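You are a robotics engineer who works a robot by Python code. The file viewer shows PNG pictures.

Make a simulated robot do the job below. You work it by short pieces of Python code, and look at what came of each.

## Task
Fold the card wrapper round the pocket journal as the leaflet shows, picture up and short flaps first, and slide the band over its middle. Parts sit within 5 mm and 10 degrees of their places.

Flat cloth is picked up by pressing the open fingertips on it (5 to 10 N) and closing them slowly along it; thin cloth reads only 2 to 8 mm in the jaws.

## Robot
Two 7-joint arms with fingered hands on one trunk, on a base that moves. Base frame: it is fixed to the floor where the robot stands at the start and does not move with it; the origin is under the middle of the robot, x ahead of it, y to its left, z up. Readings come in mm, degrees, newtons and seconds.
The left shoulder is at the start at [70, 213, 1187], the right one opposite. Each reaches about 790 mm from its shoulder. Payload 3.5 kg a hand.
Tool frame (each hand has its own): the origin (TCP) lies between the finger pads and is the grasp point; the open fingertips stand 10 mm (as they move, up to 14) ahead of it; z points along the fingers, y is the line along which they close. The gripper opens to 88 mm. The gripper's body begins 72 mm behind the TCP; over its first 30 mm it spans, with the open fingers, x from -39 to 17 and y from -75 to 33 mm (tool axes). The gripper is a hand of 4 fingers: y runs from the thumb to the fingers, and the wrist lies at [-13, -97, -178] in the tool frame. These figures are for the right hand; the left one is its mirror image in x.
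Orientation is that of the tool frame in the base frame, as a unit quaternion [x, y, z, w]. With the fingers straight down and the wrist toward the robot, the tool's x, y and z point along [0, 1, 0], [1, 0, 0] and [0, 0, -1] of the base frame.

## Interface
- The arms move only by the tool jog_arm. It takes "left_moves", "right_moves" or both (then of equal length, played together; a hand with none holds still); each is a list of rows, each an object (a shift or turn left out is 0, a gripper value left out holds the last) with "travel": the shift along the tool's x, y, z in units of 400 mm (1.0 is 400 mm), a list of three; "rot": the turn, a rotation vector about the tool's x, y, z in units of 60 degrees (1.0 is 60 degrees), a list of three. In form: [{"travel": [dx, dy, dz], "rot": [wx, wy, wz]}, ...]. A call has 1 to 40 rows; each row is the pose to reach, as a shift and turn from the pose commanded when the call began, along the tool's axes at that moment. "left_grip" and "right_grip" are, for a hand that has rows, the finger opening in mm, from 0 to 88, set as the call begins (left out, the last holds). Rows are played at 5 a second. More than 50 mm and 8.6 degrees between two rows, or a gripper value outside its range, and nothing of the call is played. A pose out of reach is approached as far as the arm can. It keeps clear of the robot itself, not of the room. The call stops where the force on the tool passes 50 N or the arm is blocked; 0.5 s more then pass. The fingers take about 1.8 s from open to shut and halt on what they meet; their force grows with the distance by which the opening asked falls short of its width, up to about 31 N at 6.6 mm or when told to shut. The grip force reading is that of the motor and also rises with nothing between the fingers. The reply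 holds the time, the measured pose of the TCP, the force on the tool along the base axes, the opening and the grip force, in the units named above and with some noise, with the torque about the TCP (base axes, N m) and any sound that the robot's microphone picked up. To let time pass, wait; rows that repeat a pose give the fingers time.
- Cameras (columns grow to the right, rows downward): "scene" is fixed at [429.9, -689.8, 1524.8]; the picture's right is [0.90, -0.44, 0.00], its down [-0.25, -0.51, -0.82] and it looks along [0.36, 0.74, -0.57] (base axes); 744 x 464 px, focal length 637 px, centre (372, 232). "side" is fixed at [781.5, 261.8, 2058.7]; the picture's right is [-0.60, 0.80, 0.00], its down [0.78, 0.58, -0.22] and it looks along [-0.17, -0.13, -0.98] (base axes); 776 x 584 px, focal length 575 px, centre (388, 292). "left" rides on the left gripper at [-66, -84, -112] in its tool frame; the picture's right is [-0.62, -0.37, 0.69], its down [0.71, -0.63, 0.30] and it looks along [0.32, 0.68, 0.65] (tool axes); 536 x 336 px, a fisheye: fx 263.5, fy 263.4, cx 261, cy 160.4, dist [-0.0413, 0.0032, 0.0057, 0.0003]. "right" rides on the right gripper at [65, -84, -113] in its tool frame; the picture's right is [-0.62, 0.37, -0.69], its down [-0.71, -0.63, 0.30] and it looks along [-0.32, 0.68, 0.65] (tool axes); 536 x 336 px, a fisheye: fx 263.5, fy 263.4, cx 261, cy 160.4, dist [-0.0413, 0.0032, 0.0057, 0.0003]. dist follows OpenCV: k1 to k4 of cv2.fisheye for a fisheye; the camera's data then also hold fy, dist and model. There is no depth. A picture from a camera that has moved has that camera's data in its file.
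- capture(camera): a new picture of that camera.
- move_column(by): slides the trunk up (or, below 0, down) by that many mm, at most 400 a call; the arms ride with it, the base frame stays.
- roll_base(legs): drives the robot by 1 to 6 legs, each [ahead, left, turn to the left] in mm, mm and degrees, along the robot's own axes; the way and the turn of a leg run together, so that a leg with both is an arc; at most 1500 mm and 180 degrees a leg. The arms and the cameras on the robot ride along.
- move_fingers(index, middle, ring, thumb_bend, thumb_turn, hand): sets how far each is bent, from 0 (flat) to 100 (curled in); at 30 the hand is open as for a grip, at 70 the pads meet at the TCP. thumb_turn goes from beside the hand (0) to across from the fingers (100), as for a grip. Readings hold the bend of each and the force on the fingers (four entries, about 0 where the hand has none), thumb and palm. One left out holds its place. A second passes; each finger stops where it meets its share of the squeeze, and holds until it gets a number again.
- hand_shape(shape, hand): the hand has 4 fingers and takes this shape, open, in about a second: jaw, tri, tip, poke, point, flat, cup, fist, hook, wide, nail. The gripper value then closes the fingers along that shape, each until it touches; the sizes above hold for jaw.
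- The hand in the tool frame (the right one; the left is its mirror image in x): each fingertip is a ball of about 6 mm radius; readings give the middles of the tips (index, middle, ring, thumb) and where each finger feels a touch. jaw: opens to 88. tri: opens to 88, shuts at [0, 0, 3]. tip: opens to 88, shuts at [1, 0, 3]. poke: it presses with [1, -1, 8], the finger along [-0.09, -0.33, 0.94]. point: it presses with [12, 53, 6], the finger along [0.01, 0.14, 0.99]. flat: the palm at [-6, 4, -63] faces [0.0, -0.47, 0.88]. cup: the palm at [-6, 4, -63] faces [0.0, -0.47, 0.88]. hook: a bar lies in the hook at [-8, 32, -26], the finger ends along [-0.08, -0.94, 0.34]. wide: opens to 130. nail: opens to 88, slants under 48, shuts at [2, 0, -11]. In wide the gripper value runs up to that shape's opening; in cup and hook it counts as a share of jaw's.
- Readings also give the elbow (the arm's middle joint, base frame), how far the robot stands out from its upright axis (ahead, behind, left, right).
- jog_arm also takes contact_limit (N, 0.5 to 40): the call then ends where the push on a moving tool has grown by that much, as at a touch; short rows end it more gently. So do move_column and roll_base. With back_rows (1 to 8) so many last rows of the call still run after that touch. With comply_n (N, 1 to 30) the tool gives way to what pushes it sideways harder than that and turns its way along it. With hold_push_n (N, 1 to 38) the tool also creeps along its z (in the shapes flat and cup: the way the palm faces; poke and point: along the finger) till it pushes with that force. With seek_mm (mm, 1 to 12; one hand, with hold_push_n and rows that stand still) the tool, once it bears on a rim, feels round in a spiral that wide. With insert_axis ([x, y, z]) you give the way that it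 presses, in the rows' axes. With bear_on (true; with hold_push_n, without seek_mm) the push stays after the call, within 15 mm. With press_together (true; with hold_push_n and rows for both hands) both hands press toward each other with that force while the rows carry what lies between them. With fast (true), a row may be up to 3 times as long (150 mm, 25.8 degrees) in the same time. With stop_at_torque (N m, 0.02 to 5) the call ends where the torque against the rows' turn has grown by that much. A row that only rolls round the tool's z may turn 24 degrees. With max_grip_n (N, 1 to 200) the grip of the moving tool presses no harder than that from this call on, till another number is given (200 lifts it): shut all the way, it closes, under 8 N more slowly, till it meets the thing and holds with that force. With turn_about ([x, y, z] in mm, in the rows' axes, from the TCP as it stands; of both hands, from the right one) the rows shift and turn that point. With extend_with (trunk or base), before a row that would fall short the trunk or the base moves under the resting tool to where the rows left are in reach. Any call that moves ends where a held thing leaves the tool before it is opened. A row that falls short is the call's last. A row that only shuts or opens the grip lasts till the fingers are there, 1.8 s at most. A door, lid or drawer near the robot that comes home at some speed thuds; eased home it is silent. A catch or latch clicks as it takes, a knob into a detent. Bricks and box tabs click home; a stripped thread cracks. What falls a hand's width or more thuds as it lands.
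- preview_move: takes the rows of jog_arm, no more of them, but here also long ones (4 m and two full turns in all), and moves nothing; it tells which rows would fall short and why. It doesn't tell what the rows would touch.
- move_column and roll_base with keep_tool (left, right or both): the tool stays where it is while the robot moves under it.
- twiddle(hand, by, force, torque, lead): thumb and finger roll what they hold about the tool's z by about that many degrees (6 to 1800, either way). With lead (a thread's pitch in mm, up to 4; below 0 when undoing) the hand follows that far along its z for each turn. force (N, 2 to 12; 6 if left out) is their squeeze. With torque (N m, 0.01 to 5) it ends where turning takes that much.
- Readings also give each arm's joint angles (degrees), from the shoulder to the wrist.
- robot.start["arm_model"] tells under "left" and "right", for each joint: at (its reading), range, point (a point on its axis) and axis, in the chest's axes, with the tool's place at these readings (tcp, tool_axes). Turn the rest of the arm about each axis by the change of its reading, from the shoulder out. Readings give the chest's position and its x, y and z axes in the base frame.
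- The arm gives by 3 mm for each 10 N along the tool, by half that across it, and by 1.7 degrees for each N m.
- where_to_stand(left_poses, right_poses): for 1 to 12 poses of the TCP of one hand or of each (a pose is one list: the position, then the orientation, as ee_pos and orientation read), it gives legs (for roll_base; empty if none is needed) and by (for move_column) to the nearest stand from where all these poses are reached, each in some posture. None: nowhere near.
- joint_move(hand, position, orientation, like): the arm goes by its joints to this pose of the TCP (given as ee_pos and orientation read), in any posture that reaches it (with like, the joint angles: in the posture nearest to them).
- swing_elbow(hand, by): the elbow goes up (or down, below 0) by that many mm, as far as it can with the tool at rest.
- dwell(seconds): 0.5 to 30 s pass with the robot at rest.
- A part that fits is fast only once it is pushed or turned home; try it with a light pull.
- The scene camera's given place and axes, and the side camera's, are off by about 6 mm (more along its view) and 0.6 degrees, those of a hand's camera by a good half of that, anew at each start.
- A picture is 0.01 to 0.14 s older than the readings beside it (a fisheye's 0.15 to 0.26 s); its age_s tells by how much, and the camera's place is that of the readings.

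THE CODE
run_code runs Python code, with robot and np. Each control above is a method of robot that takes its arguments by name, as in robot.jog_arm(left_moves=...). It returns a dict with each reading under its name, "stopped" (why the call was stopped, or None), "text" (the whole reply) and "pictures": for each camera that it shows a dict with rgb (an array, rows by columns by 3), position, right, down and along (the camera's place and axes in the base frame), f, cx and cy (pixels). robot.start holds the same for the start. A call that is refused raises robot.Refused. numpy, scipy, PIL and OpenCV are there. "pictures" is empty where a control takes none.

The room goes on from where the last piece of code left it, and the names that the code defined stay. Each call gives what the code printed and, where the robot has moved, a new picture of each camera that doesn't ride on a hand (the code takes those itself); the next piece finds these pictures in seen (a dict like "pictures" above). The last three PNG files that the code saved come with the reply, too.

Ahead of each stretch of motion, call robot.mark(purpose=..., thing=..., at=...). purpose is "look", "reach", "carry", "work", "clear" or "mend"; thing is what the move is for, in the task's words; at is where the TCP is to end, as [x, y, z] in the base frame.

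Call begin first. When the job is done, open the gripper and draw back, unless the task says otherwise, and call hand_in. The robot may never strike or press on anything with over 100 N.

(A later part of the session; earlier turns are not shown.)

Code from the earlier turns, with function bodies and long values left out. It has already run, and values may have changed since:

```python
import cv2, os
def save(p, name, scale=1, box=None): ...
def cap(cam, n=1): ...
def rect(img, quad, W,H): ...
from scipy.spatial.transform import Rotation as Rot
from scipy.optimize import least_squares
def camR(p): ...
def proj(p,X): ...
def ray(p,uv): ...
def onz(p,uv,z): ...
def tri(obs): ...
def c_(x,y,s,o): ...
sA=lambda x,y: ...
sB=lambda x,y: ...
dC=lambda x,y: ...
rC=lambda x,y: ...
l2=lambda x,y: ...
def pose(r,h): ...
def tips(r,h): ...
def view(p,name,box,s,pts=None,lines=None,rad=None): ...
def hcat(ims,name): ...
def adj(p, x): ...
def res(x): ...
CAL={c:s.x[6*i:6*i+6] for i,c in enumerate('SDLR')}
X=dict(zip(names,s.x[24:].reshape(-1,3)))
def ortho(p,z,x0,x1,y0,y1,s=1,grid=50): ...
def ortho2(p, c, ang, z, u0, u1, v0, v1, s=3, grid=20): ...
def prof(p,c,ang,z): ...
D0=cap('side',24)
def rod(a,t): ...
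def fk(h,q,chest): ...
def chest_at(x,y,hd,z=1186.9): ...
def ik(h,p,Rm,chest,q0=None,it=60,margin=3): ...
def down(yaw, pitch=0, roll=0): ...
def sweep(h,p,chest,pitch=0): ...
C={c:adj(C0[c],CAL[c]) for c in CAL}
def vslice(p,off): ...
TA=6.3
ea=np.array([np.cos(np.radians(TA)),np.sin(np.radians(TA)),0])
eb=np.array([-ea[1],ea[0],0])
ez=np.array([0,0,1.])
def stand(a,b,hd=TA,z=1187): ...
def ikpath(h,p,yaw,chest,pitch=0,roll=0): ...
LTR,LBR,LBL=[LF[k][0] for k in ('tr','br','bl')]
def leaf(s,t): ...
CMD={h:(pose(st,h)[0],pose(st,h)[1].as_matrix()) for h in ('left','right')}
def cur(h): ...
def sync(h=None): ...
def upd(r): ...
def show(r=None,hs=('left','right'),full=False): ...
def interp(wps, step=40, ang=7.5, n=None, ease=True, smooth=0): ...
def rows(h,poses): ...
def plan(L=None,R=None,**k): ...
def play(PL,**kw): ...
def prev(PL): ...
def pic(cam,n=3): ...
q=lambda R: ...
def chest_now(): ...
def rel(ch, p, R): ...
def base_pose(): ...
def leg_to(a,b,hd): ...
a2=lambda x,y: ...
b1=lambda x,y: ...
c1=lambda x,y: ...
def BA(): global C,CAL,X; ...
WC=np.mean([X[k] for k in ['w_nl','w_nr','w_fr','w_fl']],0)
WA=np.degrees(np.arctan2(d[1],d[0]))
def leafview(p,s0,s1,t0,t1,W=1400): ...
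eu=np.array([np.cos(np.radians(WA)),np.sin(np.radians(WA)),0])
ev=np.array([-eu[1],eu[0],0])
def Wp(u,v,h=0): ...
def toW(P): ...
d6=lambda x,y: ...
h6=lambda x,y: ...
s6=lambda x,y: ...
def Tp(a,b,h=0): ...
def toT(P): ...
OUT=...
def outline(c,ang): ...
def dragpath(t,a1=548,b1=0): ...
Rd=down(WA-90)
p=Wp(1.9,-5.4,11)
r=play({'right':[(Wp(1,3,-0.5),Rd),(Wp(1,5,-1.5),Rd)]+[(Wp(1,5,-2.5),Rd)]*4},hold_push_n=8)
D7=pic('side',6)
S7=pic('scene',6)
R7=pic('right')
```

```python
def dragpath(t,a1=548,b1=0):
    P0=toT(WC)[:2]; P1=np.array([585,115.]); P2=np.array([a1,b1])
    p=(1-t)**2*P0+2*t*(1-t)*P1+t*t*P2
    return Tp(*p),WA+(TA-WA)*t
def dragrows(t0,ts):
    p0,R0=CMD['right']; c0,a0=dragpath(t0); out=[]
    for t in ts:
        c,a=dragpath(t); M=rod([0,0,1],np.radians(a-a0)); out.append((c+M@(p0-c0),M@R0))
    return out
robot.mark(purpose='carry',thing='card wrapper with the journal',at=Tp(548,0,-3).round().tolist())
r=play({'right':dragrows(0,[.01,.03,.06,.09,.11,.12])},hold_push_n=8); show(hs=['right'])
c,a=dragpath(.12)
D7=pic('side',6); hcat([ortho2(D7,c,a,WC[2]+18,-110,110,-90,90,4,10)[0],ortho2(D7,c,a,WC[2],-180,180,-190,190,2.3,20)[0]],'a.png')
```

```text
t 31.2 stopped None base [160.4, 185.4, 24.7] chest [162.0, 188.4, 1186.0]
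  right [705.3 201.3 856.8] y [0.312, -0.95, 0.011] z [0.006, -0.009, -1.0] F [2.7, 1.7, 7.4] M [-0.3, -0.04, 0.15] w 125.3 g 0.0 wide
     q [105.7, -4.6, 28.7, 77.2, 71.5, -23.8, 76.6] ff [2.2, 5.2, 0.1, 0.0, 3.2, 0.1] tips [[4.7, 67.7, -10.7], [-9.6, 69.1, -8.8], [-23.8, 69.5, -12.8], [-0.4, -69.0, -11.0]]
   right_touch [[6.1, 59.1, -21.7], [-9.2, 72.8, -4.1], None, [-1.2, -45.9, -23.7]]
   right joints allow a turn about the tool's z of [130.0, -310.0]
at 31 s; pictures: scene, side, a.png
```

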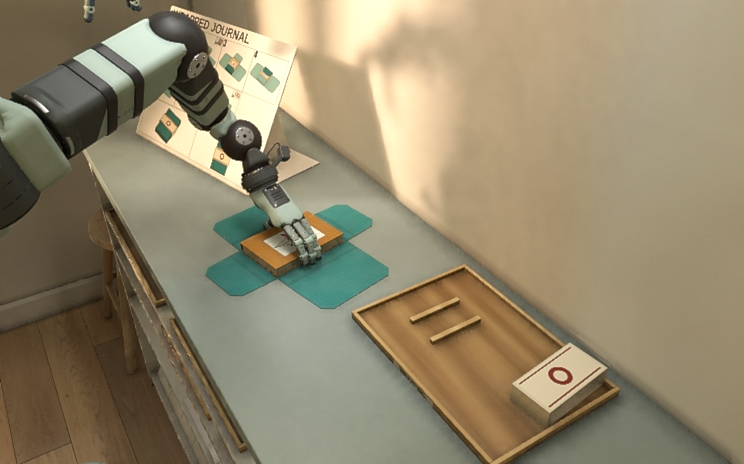

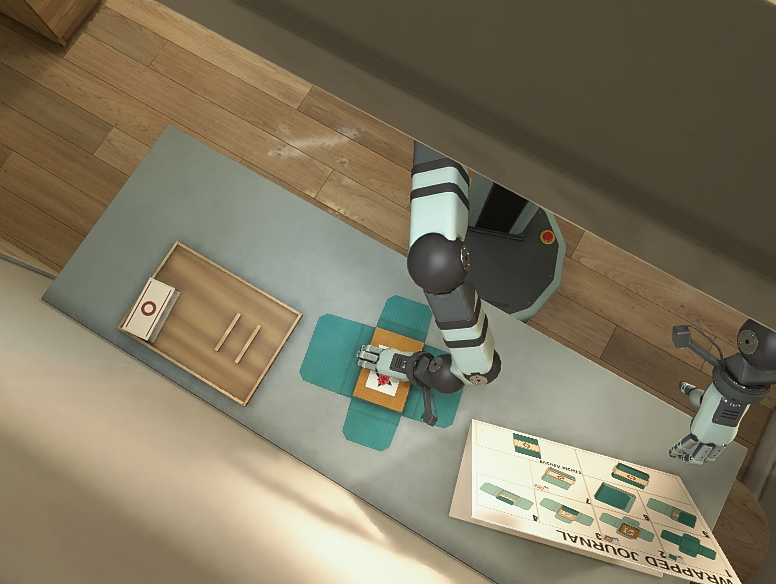

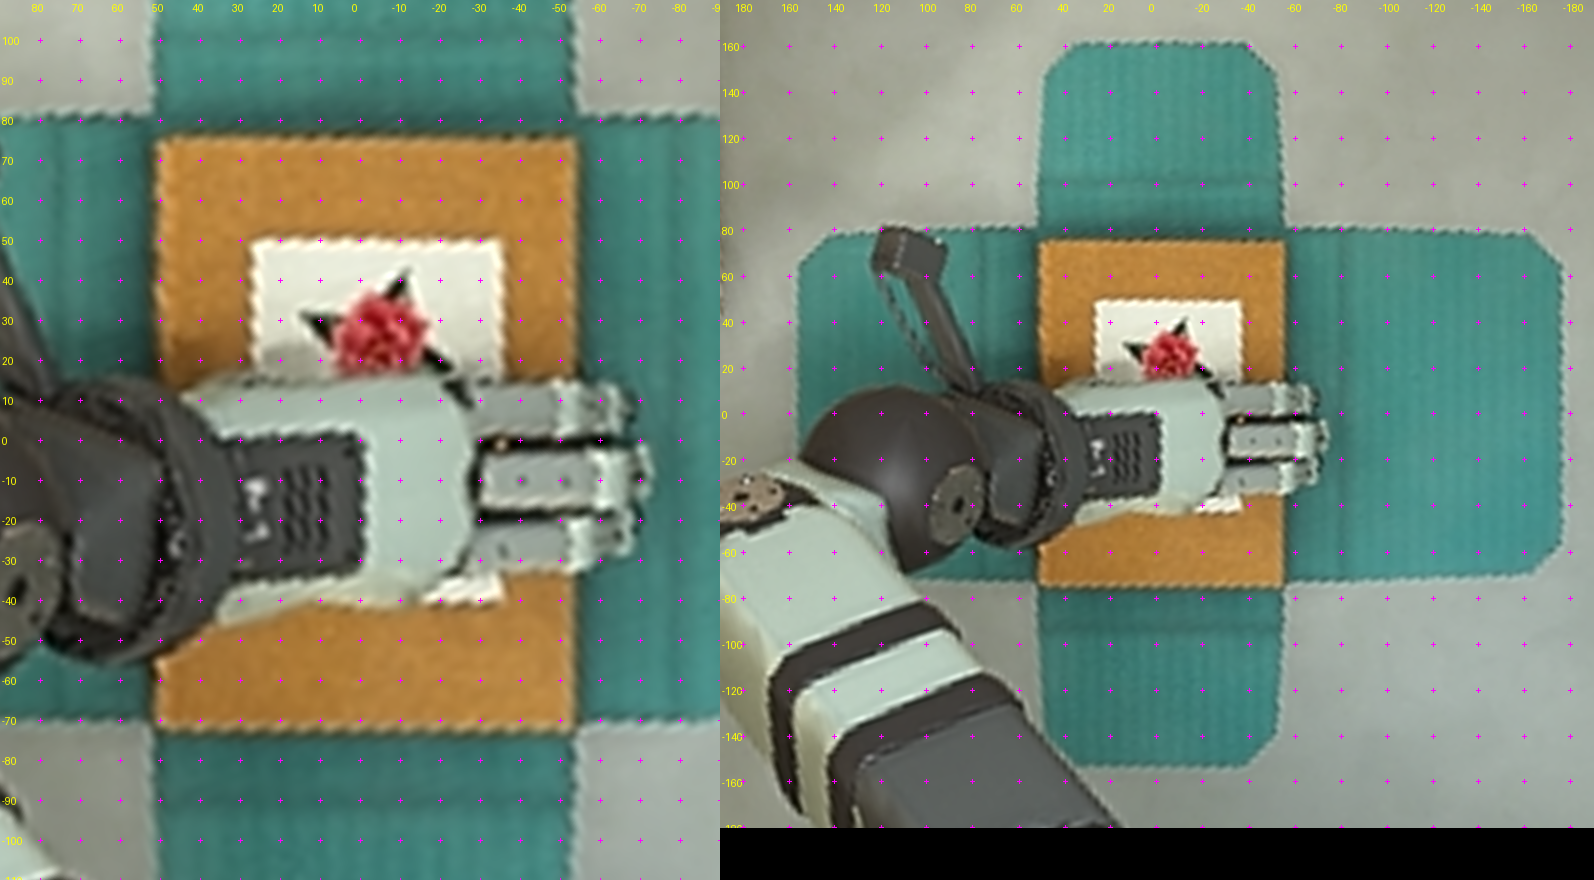

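```python
from scipy.ndimage import map_coordinates, gaussian_filter
def chan(p,kind):
    a=p['rgb'].astype(float)+1
    if kind=='green': return (a[...,1]-a[...,0])/(a[...,1]+a[...,0])
    if kind=='brown': return (a[...,0]-a[...,2])/(a[...,0]+a[...,2])
    return a.mean(2)/255
def edgefit(p,segs,c,ang,z,kind,rng=6,thr=.07,verbose=False,it=2):
    # segs: list of ((u,v),(u,v)) with the inside to the left of travel... sign found from the centre
    F=chan(p,kind); c=np.array(c[:2],float)
    for _ in range(it):
        M=rod([0,0,1],np.radians(ang))[:2,:2]; A=[];b=[];ids=[]
        for si,(s0,s1) in enumerate(segs):
            s0=np.array(s0,float); s1=np.array(s1,float); L=np.linalg.norm(s1-s0); t=(s1-s0)/L; n=np.array([t[1],-t[0]])
            if n@(s0+s1)<0: n=-n
            for f in np.arange(2,L-1,3):
                q0=s0+t*f; ds=np.arange(-rng,rng+.01,.25); P=(q0+ds[:,None]*n)@M.T+c
                uv=proj(p,np.c_[P,np.full(len(P),z)])-.5
                if uv.min()<0 or uv[:,0].max()>F.shape[1]-1 or uv[:,1].max()>F.shape[0]-1: continue
                y=map_coordinates(F,[uv[:,1],uv[:,0]],order=1); hi=y[:6].mean(); lo=y[-6:].mean()
                if hi-lo<thr: continue
                i=np.where((y[:-1]>=(hi+lo)/2)&(y[1:]<(hi+lo)/2))[0]
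                if len(i)!=1: continue
                i=i[0]; d=ds[i]+.25*(y[i]-(hi+lo)/2)/(y[i]-y[i+1])
                A.append([n[0],n[1],np.radians(1)*(q0[0]*n[1]-q0[1]*n[0]),1]); b.append(d); ids.append(si)
        A=np.array(A);b=np.array(b);ids=np.array(ids)
        s=least_squares(lambda x:np.r_[A@x-b,x[3]*1.,x[:3]*.02],np.zeros(4),loss='cauchy',f_scale=.6); x=s.x
        c=c+M@x[:2]; ang=ang+x[2]
    if verbose: print('  n',len(b),'grow',x[3].round(2),{int(k):round(float(np.median((b-A@x)[ids==k])),1) for k in np.unique(ids)})
    return np.r_[c,WC[2]],ang
WS=dict(near=[((-157.7,36),(-157.7,-36)),((-143,51),(-85,53.3)),((-143,-51),(-85,-53.3))],far=[((157.7,36),(157.7,-36)),((143,51),(85,53.3)),((143,-51),(85,-53.3))],
 left=[((-59,158.4),(59,158.4)),((-76.3,64),(-73.5,144)),((76.3,64),(73.5,144))],right=[((-59,-175.1),(59,-175.1)),((-76.3,-64),(-73.5,-161)),((76.3,-64),(73.5,-161))])
WALL=sum(WS.values(),[])
JS=[((-74,52.2),(-74,-52.2)),((74,52.2),(74,-52.2)),((-74,52.2),(74,52.2)),((-74,-52.2),(74,-52.2))]
def where(p,c,a,segs=WALL,v=True):
    cw,aw=edgefit(p,segs,c,a,WC[2],'green',verbose=v); cj,aj=edgefit(p,JS,cw,aw,WC[2]+18,'brown',verbose=v)
    d=rod([0,0,1],-np.radians(aw))@(cj-cw); print('wrapper',toT(cw)[:2].round(1),round(aw,2),'journal rel',d[:2],round(aj-aw,2)); return cw,aw
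print(edgefit(adj(D0,CAL['D']),WALL,WC,WA,WC[2],'green',verbose=True))
cw,aw=where(D7,c,a)
```

```text
n 316 grow -0.45 {0: -0.4, 1: 0.2, 2: 0.0, 3: -0.3, 4: 0.1, 5: -0.0, 6: -0.7, 7: 0.7, 8: 1.0, 9: -0.5, 10: 0.7, 11: 0.8}
(array([742.6, 206.9, 861.2]), np.float64(19.854436779702734))
  n 280 grow -0.41 {0: -0.3, 1: 0.0, 2: 0.2, 3: -0.5, 4: -0.0, 5: 0.1, 6: -0.8, 7: 0.9, 8: 0.9, 9: -0.5, 10: 0.5, 11: 0.9}
  n 133 grow 1.15 {0: -0.1, 1: -0.1, 2: 0.2, 3: 0.1}
wrapper [724.9 119.8] 18.17 journal rel [-2.2 -0. ] -0.18
at 31 s; pictures: none, as the robot has not moved
```

```python
r=play({'right':dragrows(.12,[.15,.21,.28,.35,.40,.42])},hold_push_n=8); show(hs=['right'])
c,a=dragpath(.42)
D7=pic('side',6); cw,aw=where(D7,c+4*ea,a); ortho2(D7,cw,aw,WC[2],-180,180,-190,190,2.3,20)[0].save('a.png')
```

```text
t 32.9 stopped None base [160.4, 185.4, 24.7] chest [162.1, 188.6, 1186.0]
  right [624.4 171.  857. ] y [0.252, -0.968, 0.012] z [0.004, -0.012, -1.0] F [3.1, 2.7, 8.2] M [-0.41, -0.02, 0.15] w 125.8 g 0.0 wide
     q [109.5, 1.3, 36.7, 101.3, 73.5, -17.9, 96.4] ff [1.5, 6.2, 0.0, 0.0, 2.3, 0.0] tips [[5.2, 67.7, -9.9], [-7.2, 68.9, -9.4], [-23.8, 69.5, -12.8], [-0.4, -69.0, -11.0]]
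   right_touch [[5.7, 58.3, -22.1], [-8.1, 72.2, -4.0], None, [-1.8, -45.2, -21.9]]
   right joints allow a turn about the tool's z of [120.0, -90.0]
  n 234 grow -0.35 {2: 0.7, 3: -0.6, 4: -0.0, 5: -0.1, 6: -1.0, 7: -2.0, 8: 0.4, 9: -0.4, 10: 0.5, 11: 0.9}
  n 133 grow 1.27 {0: -0.0, 1: -0.0, 2: 0.1, 3: 0.0}
wrapper [644.8  98.2] 15.86 journal rel [-3.9 -0.3] -0.49
at 33 s; pictures: scene, side, a.png
```

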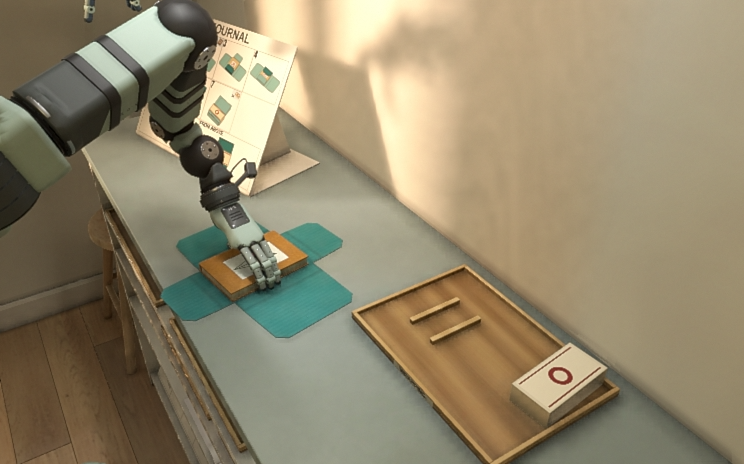

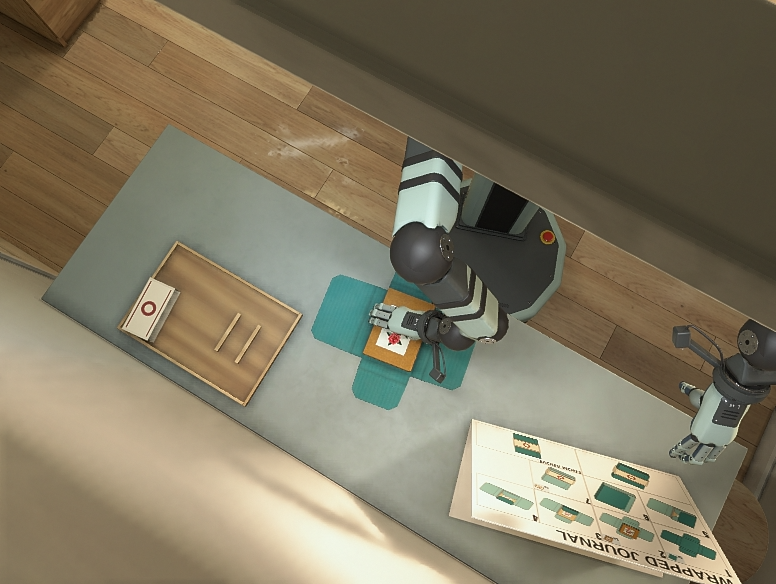

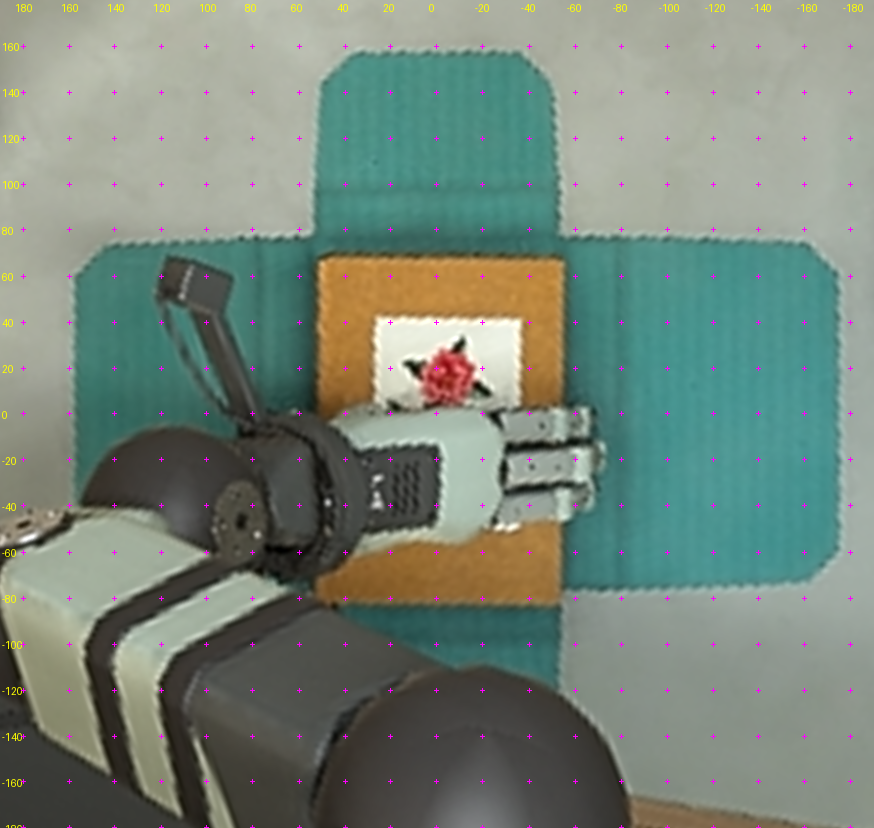

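```python
def carry(h,c0,a0,c1,a1,fr):
    p0,R0=CMD[h]; out=[]
    for t in fr:
        M=rod([0,0,1],np.radians((a1-a0)*t)); out.append((c0+(c1-c0)*t+M@(p0-c0),M@R0))
    return out
PL={'right':carry('right',cw,aw,Tp(546.5,40),TA-1,[.06,.2,.38,.56,.74,.9,1])}
rr=prev(PL)
if 'every row is in reach' in rr['text']:
    r=play(PL,hold_push_n=8); show(hs=['right'])
    D7=pic('side',6); S7=pic('scene',6); cw,aw=where(D7,Tp(548,41),TA); where(S7,cw,aw,segs=WS['far']+WS['right'])
    ortho2(D7,cw,aw,WC[2],-180,180,-190,190,2.3,20)[0].save('a.png')
    view(S7,'b.png',(110,210,360,400),5,lines=[outline(cw,aw)])
```

```text
every row is in reach
right fingertips at the last pose, as now bent (base frame): [[541.0, 37.0, 863.0], [528.0, 35.0, 861.0], [513.0, 34.0, 865.0], [528.0, 173.0, 863.0]]
t 34.7 stopped None base [160.4, 185.4, 24.7] chest [162.0, 188.4, 1186.1]
  right [533.4 104.5 857.1] y [0.072, -0.997, 0.012] z [0.0, -0.012, -1.0] F [3.9, 2.1, 8.8] M [-0.38, 0.07, 0.12] w 125.8 g 0.0 wide
     q [109.7, 9.4, 40.5, 126.0, 72.2, -14.2, 123.5] ff [1.4, 6.0, 0.1, 0.1, 2.9, 0.0] tips [[4.6, 68.2, -9.9], [-8.8, 68.8, -8.4], [-23.8, 69.5, -12.8], [0.4, -68.8, -11.3]]
   right_touch [[5.4, 59.1, -21.7], [-9.3, 72.3, -4.5], None, [-0.2, -46.4, -23.3]]
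   right joints allow a turn about the tool's z of [90.0, -50.0]
  n 228 grow -0.68 {0: 2.8, 1: 0.4, 3: -0.7, 4: 0.4, 5: 0.2, 6: -0.4, 8: 0.5, 9: -0.3, 10: 1.4, 11: 0.5}
  n 82 grow 1.41 {1: -0.0, 2: -0.0, 3: 0.0}
wrapper [554.2  43.7] 7.73 journal rel [-9.7 -2.9] -2.14
  n 164 grow -0.43 {0: -0.2, 1: -0.2, 2: 0.3, 3: -0.2, 4: 0.1, 5: 1.4}
  n 63 grow 1.18 {2: 0.1, 3: 0.0}
wrapper [553.5  45. ] 7.67 journal rel [-0.  -5.8] -1.95
at 35 s; pictures: scene, side, a.png, b.png
```

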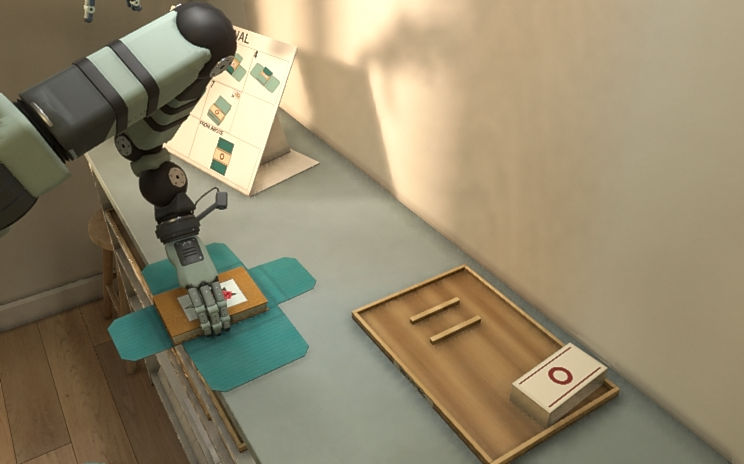

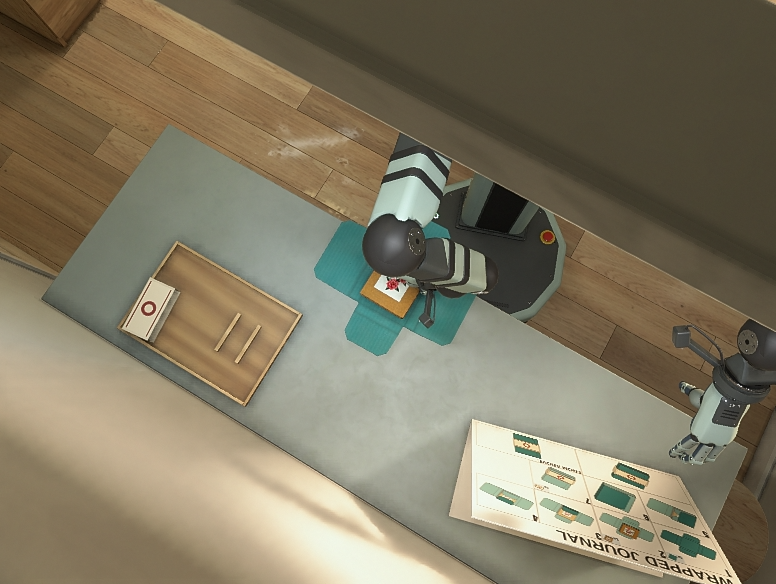

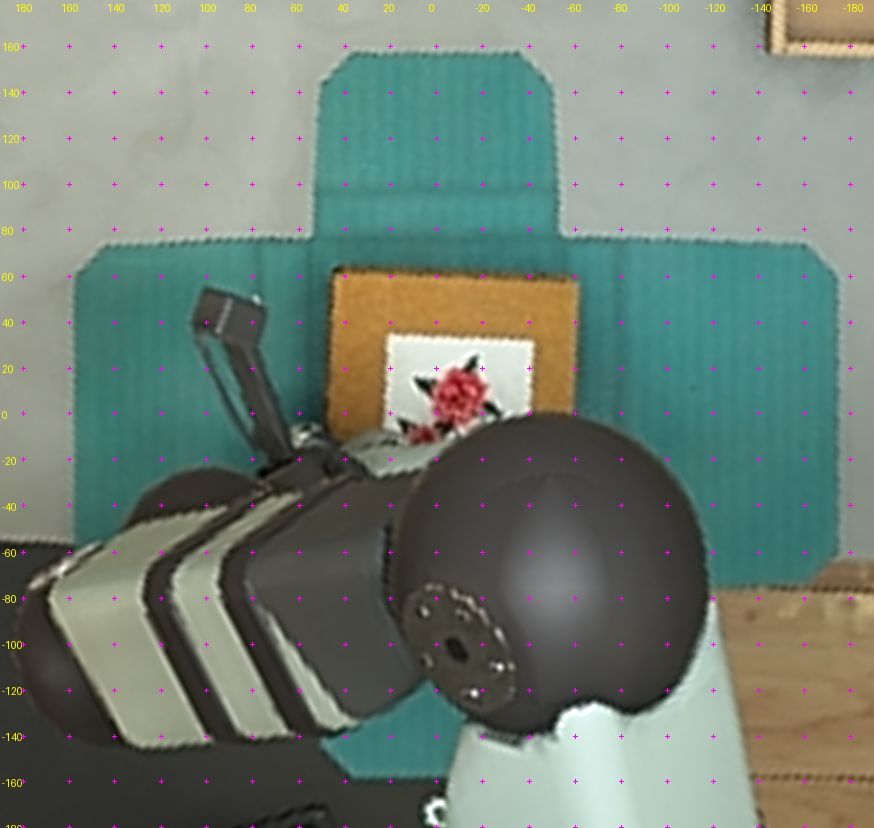

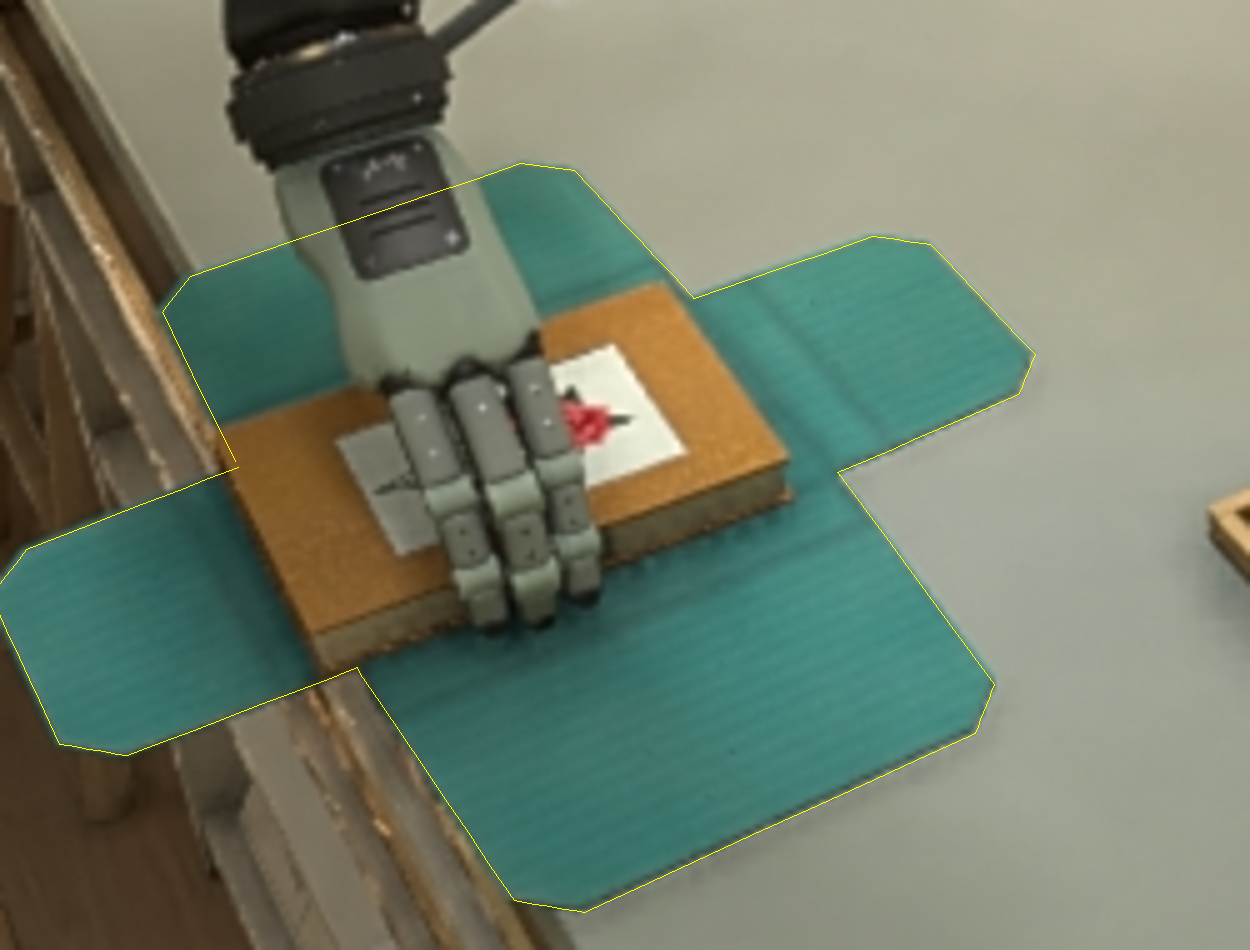

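```python
PL={'right':carry('right',cw,aw,cw-10*ea,aw-1.5,[.3,.7,1])}
rr=prev(PL)
r=play(PL,hold_push_n=8); show(hs=['right'])
D7=pic('side',6); S7=pic('scene',6); cw,aw=edgefit(D7,WALL,cw-9*ea,aw,WC[2],'green',verbose=True); print(toT(cw),aw)
def jfit(p,c,a): 
    cj,aj=edgefit(p,JS,c,a,WC[2]+18,'brown',verbose=True); return cj,aj
cj,aj=jfit(D7,cw+rod([0,0,1],np.radians(aw))@np.array([-11,-4,0]),aw-2); print(rod([0,0,1],-np.radians(aw))@(cj-cw),aj-aw)
print('tcp rel journal',rod([0,0,1],-np.radians(aj))@(cur('right')[0]-cj))
hcat([ortho2(D7,cw,aw,WC[2]+18,-110,110,-90,90,4,10)[0],ortho2(S7,cw,aw,WC[2]+18,-110,110,-90,90,4,10)[0]],'a.png')
```

```text
every row is in reach
right fingertips at the last pose, as now bent (base frame): [[529.0, 36.0, 863.0], [515.0, 35.0, 862.0], [501.0, 34.0, 866.0], [520.0, 173.0, 864.0]]
t 35.8 stopped None base [160.4, 185.4, 24.7] chest [162.2, 188.2, 1186.0]
  right [522.7 103.4 857.1] y [0.038, -0.999, 0.014] z [-0.004, -0.014, -1.0] F [4.1, 1.3, 7.5] M [-0.43, 0.03, 0.17] w 125.6 g 0.0 wide
     q [109.4, 9.5, 41.4, 127.4, 71.9, -15.0, 126.5] ff [1.7, 6.2, 0.1, 0.0, 1.9, 0.0] tips [[4.5, 69.3, -10.9], [-8.8, 68.8, -8.4], [-23.8, 69.5, -12.8], [-0.8, -68.8, -11.6]]
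   right_touch [[6.1, 58.7, -22.0], [-7.2, 72.5, -2.2], None, [-1.9, -45.1, -22.3]]
   right joints allow a turn about the tool's z of [90.0, -50.0]
  n 228 grow -0.76 {0: 2.7, 1: 0.4, 3: -0.7, 4: 0.4, 5: 0.3, 6: -0.4, 8: 0.3, 9: -0.2, 10: 0.9, 11: 0.4}
[543.6  42.4   0. ] 6.631007777583134
  n 77 grow 1.55 {0: -1.8, 1: 0.0, 2: 0.0, 3: 0.0}
[-10.7  -3.    0. ] -2.4521057123551806
tcp rel journal [-2.2  6.1 -4.1]
at 36 s; pictures: scene, side, a.png
```

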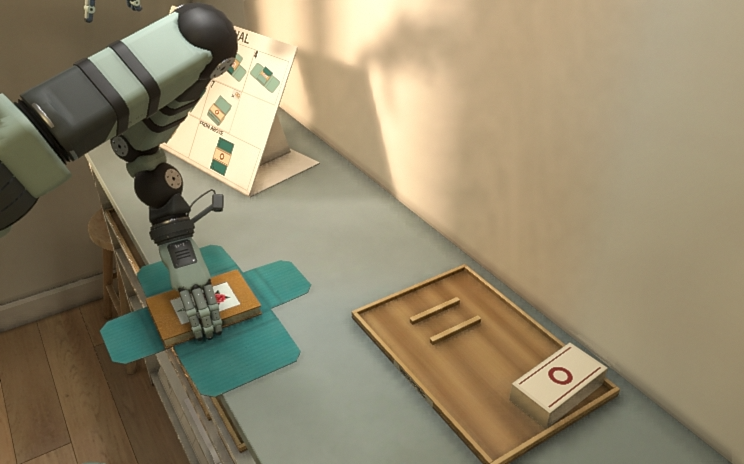

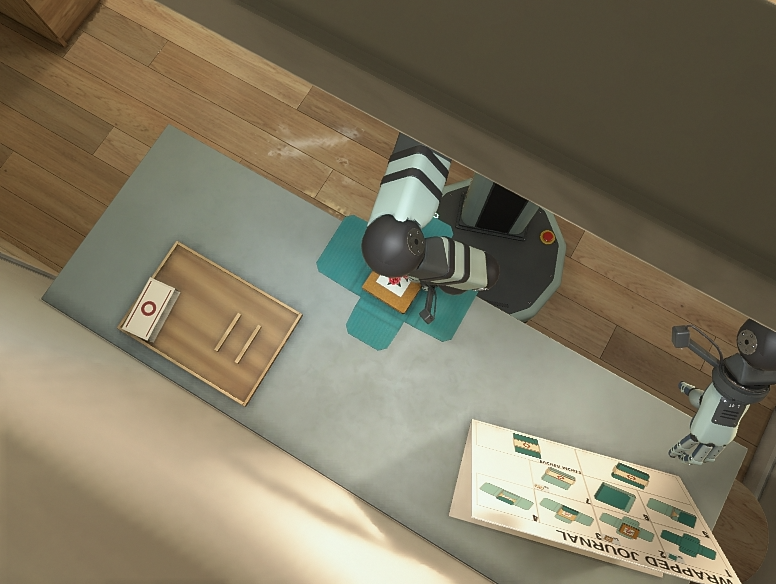

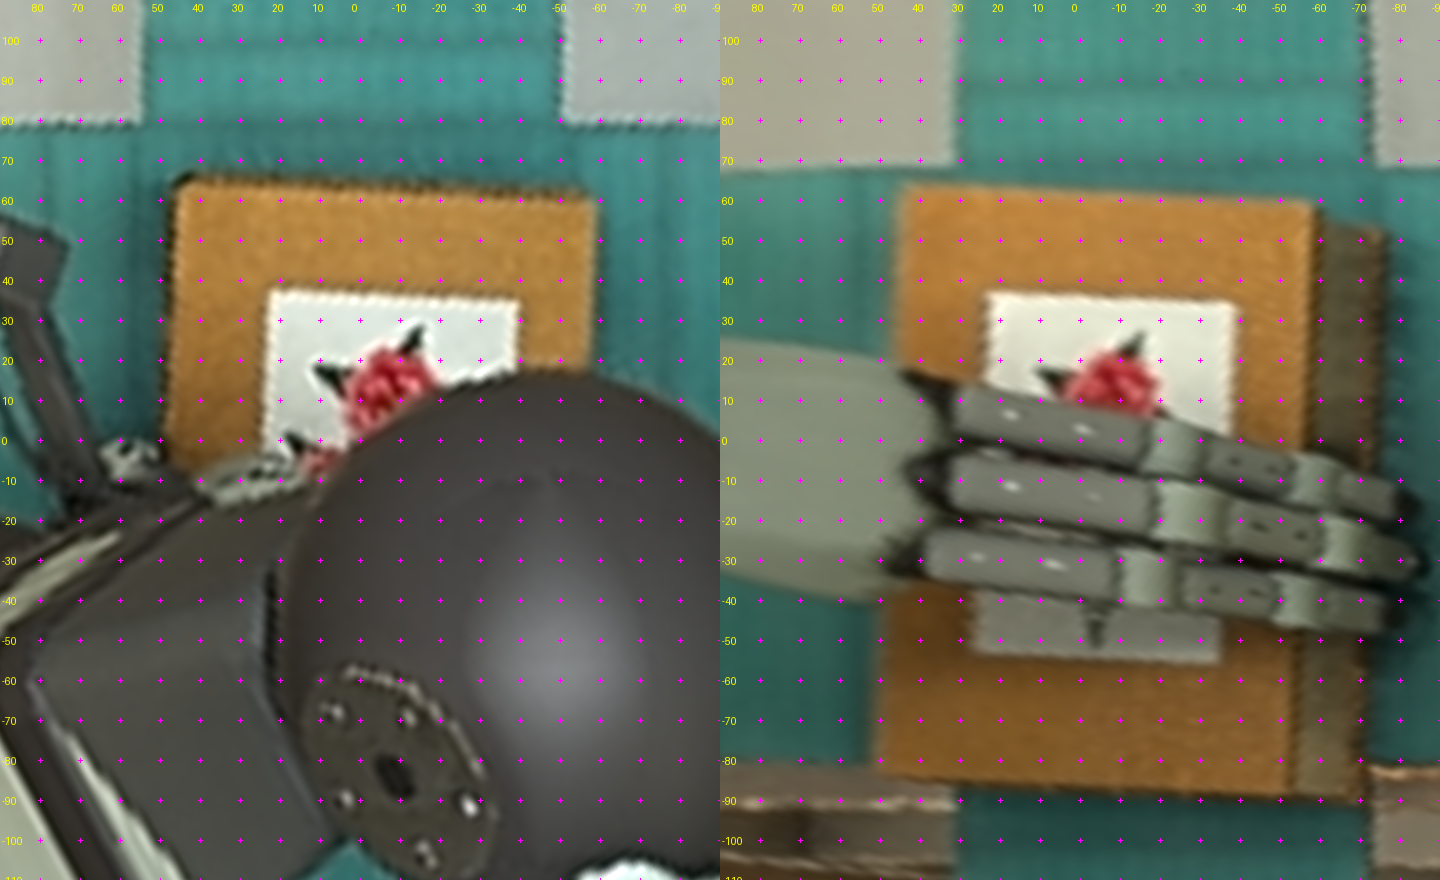

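```python
def setW(c,a):
    global WC,WA,eu,ev
    WC=np.array(c,float); WA=a; eu=np.array([np.cos(np.radians(WA)),np.sin(np.radians(WA)),0]); ev=np.array([-eu[1],eu[0],0])
setW(cw,aw)
robot.mark(purpose='mend',thing='pocket journal',at=Wp(2,-3,10).round().tolist())
Rg=down(WA-2.4-90); p0,R0=CMD['right']
r=play({'right':[(p0+6*ez+1.5*eu,R0),(Wp(-10,-2,9),Rg),(Wp(-9,-5,12),Rg)]}); sync('right'); print(toW(cur('right')[0])); show(hs=['right'])
r=play({'right':[(Wp(-10,-5.5,10),Rg)]*2},right_grip=90,max_grip_n=15); show(hs=['right']); print(toW(cur('right')[0]))
D7=pic('side',6); S7=pic('scene',6); print(edgefit(D7,WALL,WC,WA,WC[2],'green'),WC,WA)
hcat([ortho2(D7,WC,WA,WC[2]+18,-110,110,-90,90,4,10)[0],ortho2(S7,WC,WA,WC[2]+18,-110,110,-90,90,4,10)[0]],'a.png')
```

```text
[-9.8 -5.5  9.4]
t 36.9 stopped None base [160.3, 185.4, 24.7] chest [161.4, 188.8, 1186.5]
  right [526.5  95.2 870.6] y [0.07, -0.997, -0.016] z [-0.001, 0.016, -1.0] F [-0.8, 0.4, -0.7] M [0.01, 0.03, 0.0] w 126.0 g 0.0 wide
     q [114.2, 10.2, 39.2, 131.5, 68.6, -14.0, 125.8] ff [0.0, 0.0, 0.0, 0.0, 0.0, 0.0] tips [[5.5, 67.9, -11.1], [-8.7, 68.3, -10.0], [-23.8, 69.5, -12.8], [0.7, -68.6, -10.6]]
   right joints allow a turn about the tool's z of [90.0, -30.0]
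t 37.8 stopped None base [160.4, 185.4, 24.7] chest [161.0, 188.7, 1186.5]
  right [525.6  95.9 871.6] y [0.072, -0.997, 0.0] z [0.004, 0.0, -1.0] F [-0.4, -1.7, 0.8] M [-0.07, 0.03, -0.04] w 108.6 g 6.4 wide
     q [114.1, 9.4, 39.4, 131.2, 69.1, -14.8, 126.1] ff [1.2, 0.0, 0.4, 0.0, 0.1, 0.1] tips [[5.3, 58.6, -1.6], [-9.2, 57.5, -0.6], [-23.7, 56.3, -3.0], [0.3, -63.0, -6.3]]
   right_touch [[5.6, 50.8, -7.5], None, [-23.6, 50.2, -5.9], None]
   right joints allow a turn about the tool's z of [90.0, -30.0]
[-10.7  -4.7  10.4]
(array([534.2, 101.7, 861.2]), np.float64(6.315212859434096)) [535.6 101.8 861.2] 6.631007777583134
at 38 s; pictures: scene, side, a.png
```

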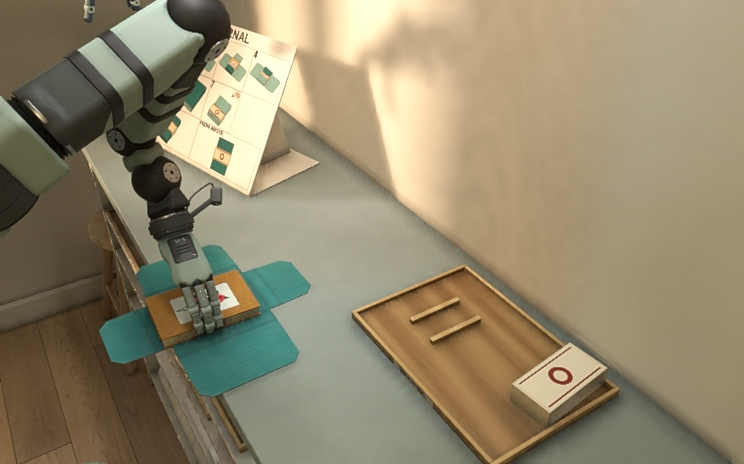

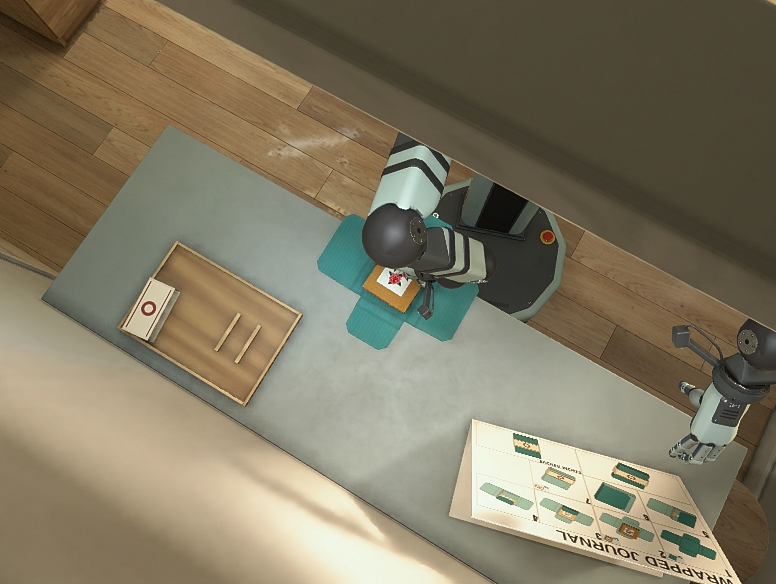

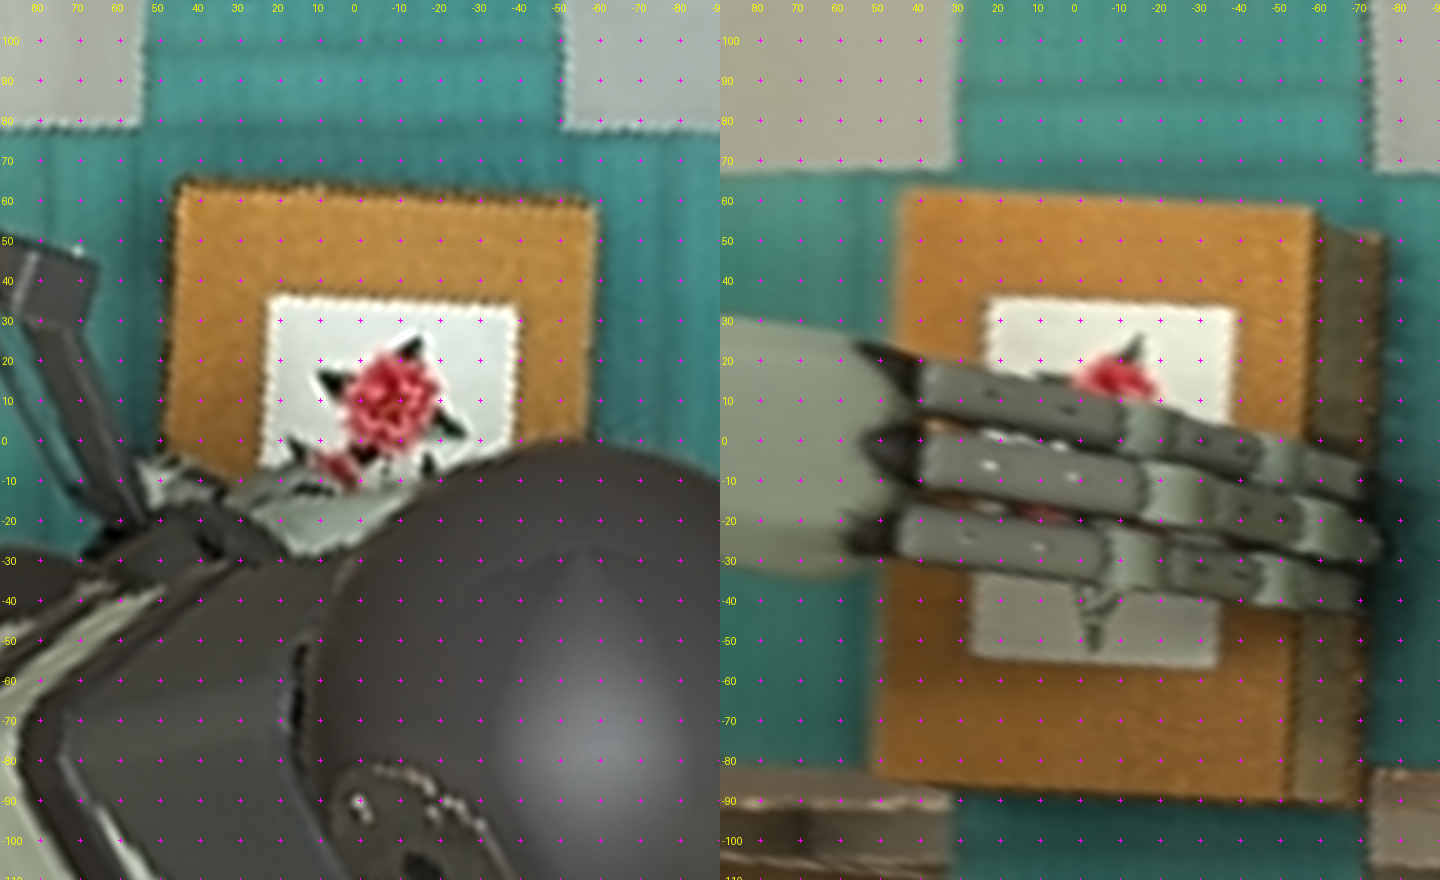

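```python
p,R_=CMD['right']
r=play({'right':[(p,R_),(p,R_),(p+2*ez,R_),(p+5*ez,R_)]},right_grip=90); show(hs=['right']); print(toW(cur('right')[0]))
D7=pic('side',6); S7=pic('scene',6); cw,aw=edgefit(D7,WALL,WC,WA,WC[2],'green'); print(toT(cw),aw); setW(cw,aw)
hcat([ortho2(D7,WC,WA,WC[2]+23,-110,110,-90,90,4,10)[0],ortho2(S7,WC,WA,WC[2]+23,-110,110,-90,90,4,10)[0]],'a.png')
```

```text
t 39.1 stopped None base [160.3, 185.4, 24.7] chest [161.3, 188.7, 1186.5]
  right [525.8  95.9 875.9] y [0.072, -0.997, 0.002] z [0.004, -0.002, -1.0] F [0.5, 0.2, -1.8] M [-0.01, -0.01, 0.01] w 98.4 g 14.9 wide
     q [114.9, 9.5, 39.7, 131.6, 69.2, -15.4, 126.0] ff [10.3, 4.0, 2.5, 0.0, 16.3, 0.0] tips [[4.6, 55.4, -0.6], [-9.2, 54.1, 1.3], [-23.9, 54.3, -1.5], [0.4, -58.9, -3.9]]
   right_touch [[6.5, 49.6, -6.0], [-8.4, 50.2, 0.6], [-23.3, 50.0, -4.0], [1.6, -54.8, -6.8]]
   right joints allow a turn about the tool's z of [90.0, -30.0]
[-10.5  -4.7  14.7]
[543.   43.6   0. ] 6.013558193083873
at 39 s; pictures: scene, side, a.png
```

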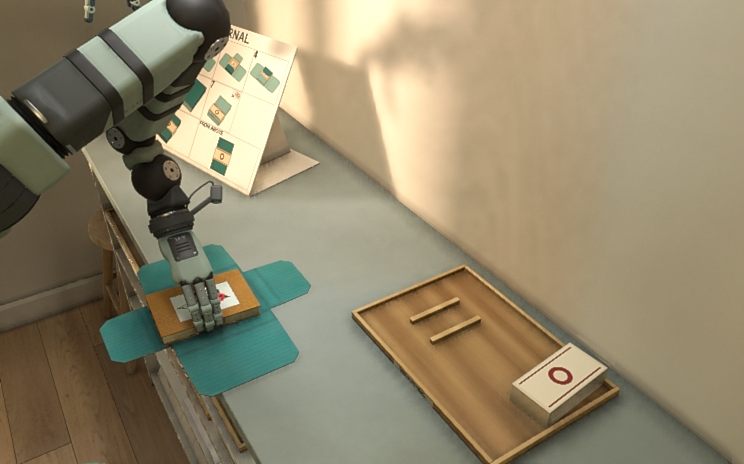

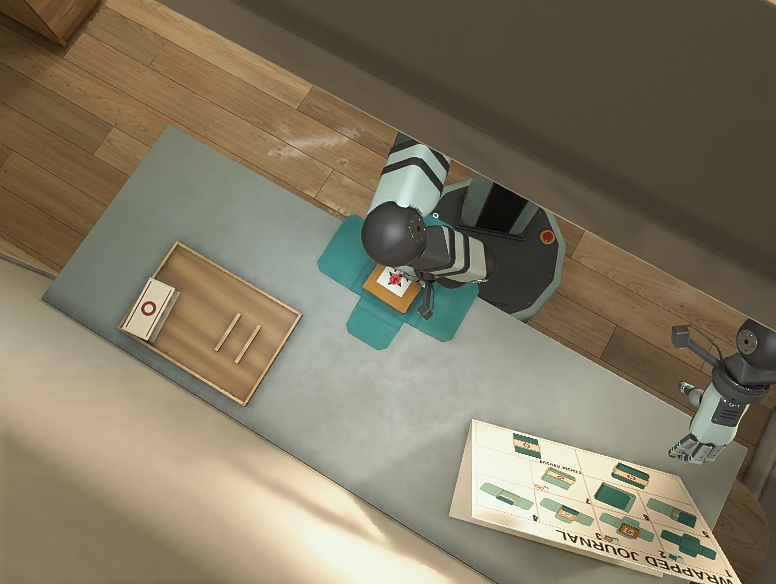

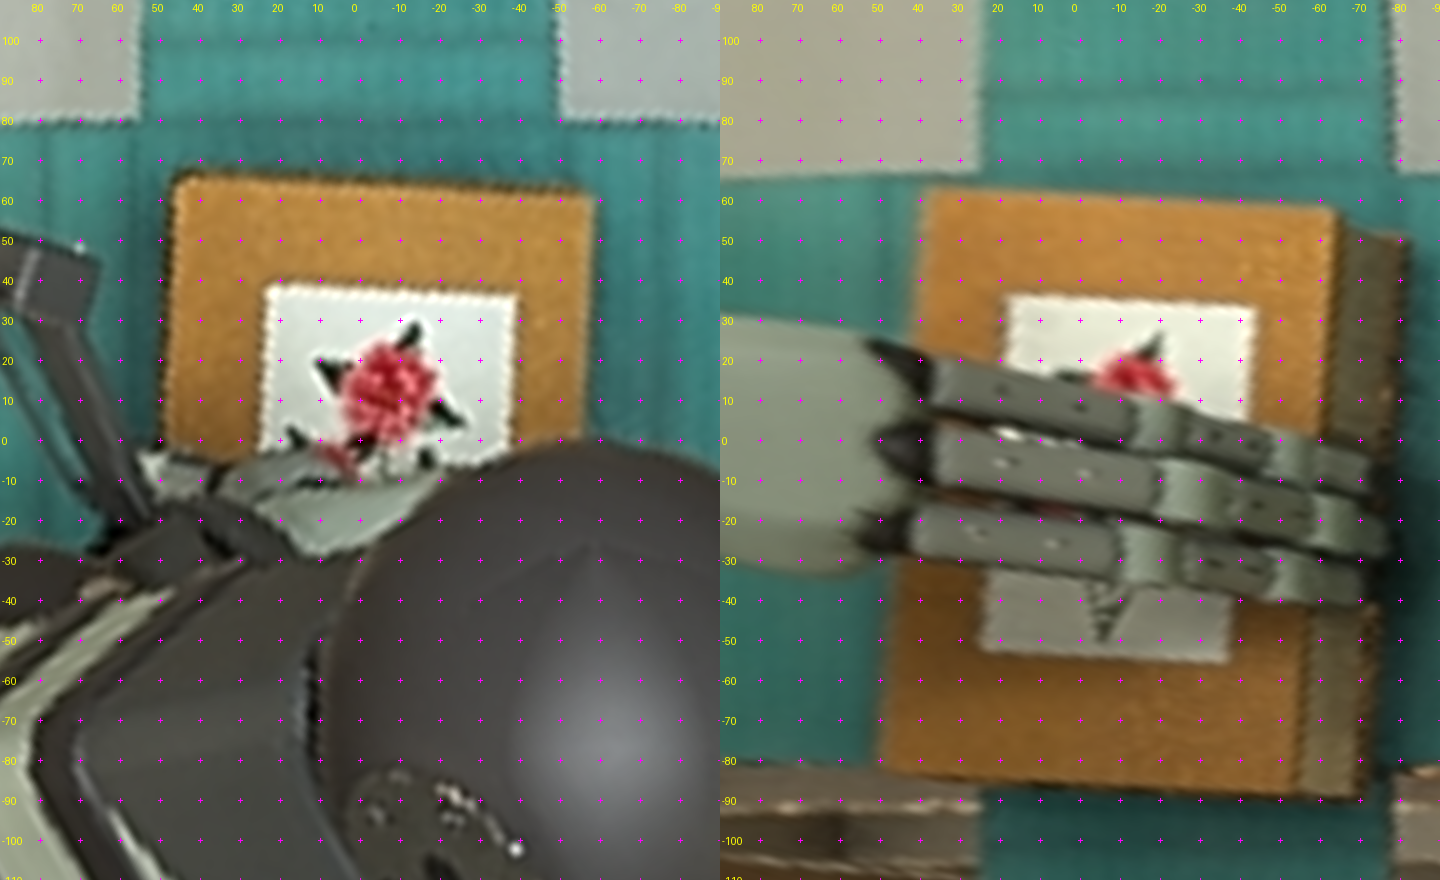

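```python
p,R_=CMD['right']; jc=Wp(-11.3,-4.1,toW(p)[2])
M=rod([0,0,1],np.radians(2.4)); Mt=Rot.from_rotvec(-ev*np.radians(1.2)).as_matrix()
p1=Wp(0,0,toW(p)[2])+M@(p-jc); R1_=Mt@M@R_
r=play({'right':[(p+2*ez,Mt@R_),((p+p1)/2+3*ez,R1_),(p1+2*ez,R1_),(p1,R1_)]})
r=play(plan(R=[(p1-7*ez,R1_)],step=1.8,ease=False),contact_limit=3); show(hs=['right']); print(toW(cur('right')[0]))
D7=pic('side',6); S7=pic('scene',6); cw,aw=edgefit(D7,WALL,WC,WA,WC[2],'green'); print(toT(cw),aw); setW(cw,aw)
hcat([ortho2(D7,WC,WA,WC[2]+18,-110,110,-90,90,4,10)[0],ortho2(S7,WC,WA,WC[2]+18,-110,110,-90,90,4,10)[0]],'a.png')
```

```text
t 41.5 stopped stopped in row 4 (right hand): the force on the tool changed by as much as was asked; the commanded pose now lies on the row's line, as far along as the tool got base [160.3, 185.4, 24.7] chest [161.3, 189.0, 1186.5]
  right [536.6 101.  873.4] y [0.114, -0.993, 0.007] z [0.02, -0.005, -1.0] F [0.0, 0.1, -0.8] M [0.07, 0.03, -0.01] w 99.0 g 15.1 wide
     q [114.8, 8.1, 38.8, 129.9, 69.6, -14.2, 123.7] ff [9.9, 3.4, 3.5, 0.1, 16.8, 0.0] tips [[4.6, 55.4, -0.6], [-9.2, 54.1, 1.3], [-22.9, 53.6, -0.9], [-0.6, -60.0, -3.5]]
   right_touch [[5.1, 49.5, -5.6], [-9.1, 50.1, 0.9], [-22.9, 49.5, -3.9], [0.5, -54.8, -7.0]]
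   right joints allow a turn about the tool's z of [90.0, -40.0]
   stopped in row 4 (right hand) the force on the tool changed by as much as was asked; the commanded pose now lies on the row's line, as far along as the tool got
[ 1.5 -2.  12.2]
[542.9  43.7   0. ] 6.017481524698947
at 41 s; pictures: scene, side, a.png
```

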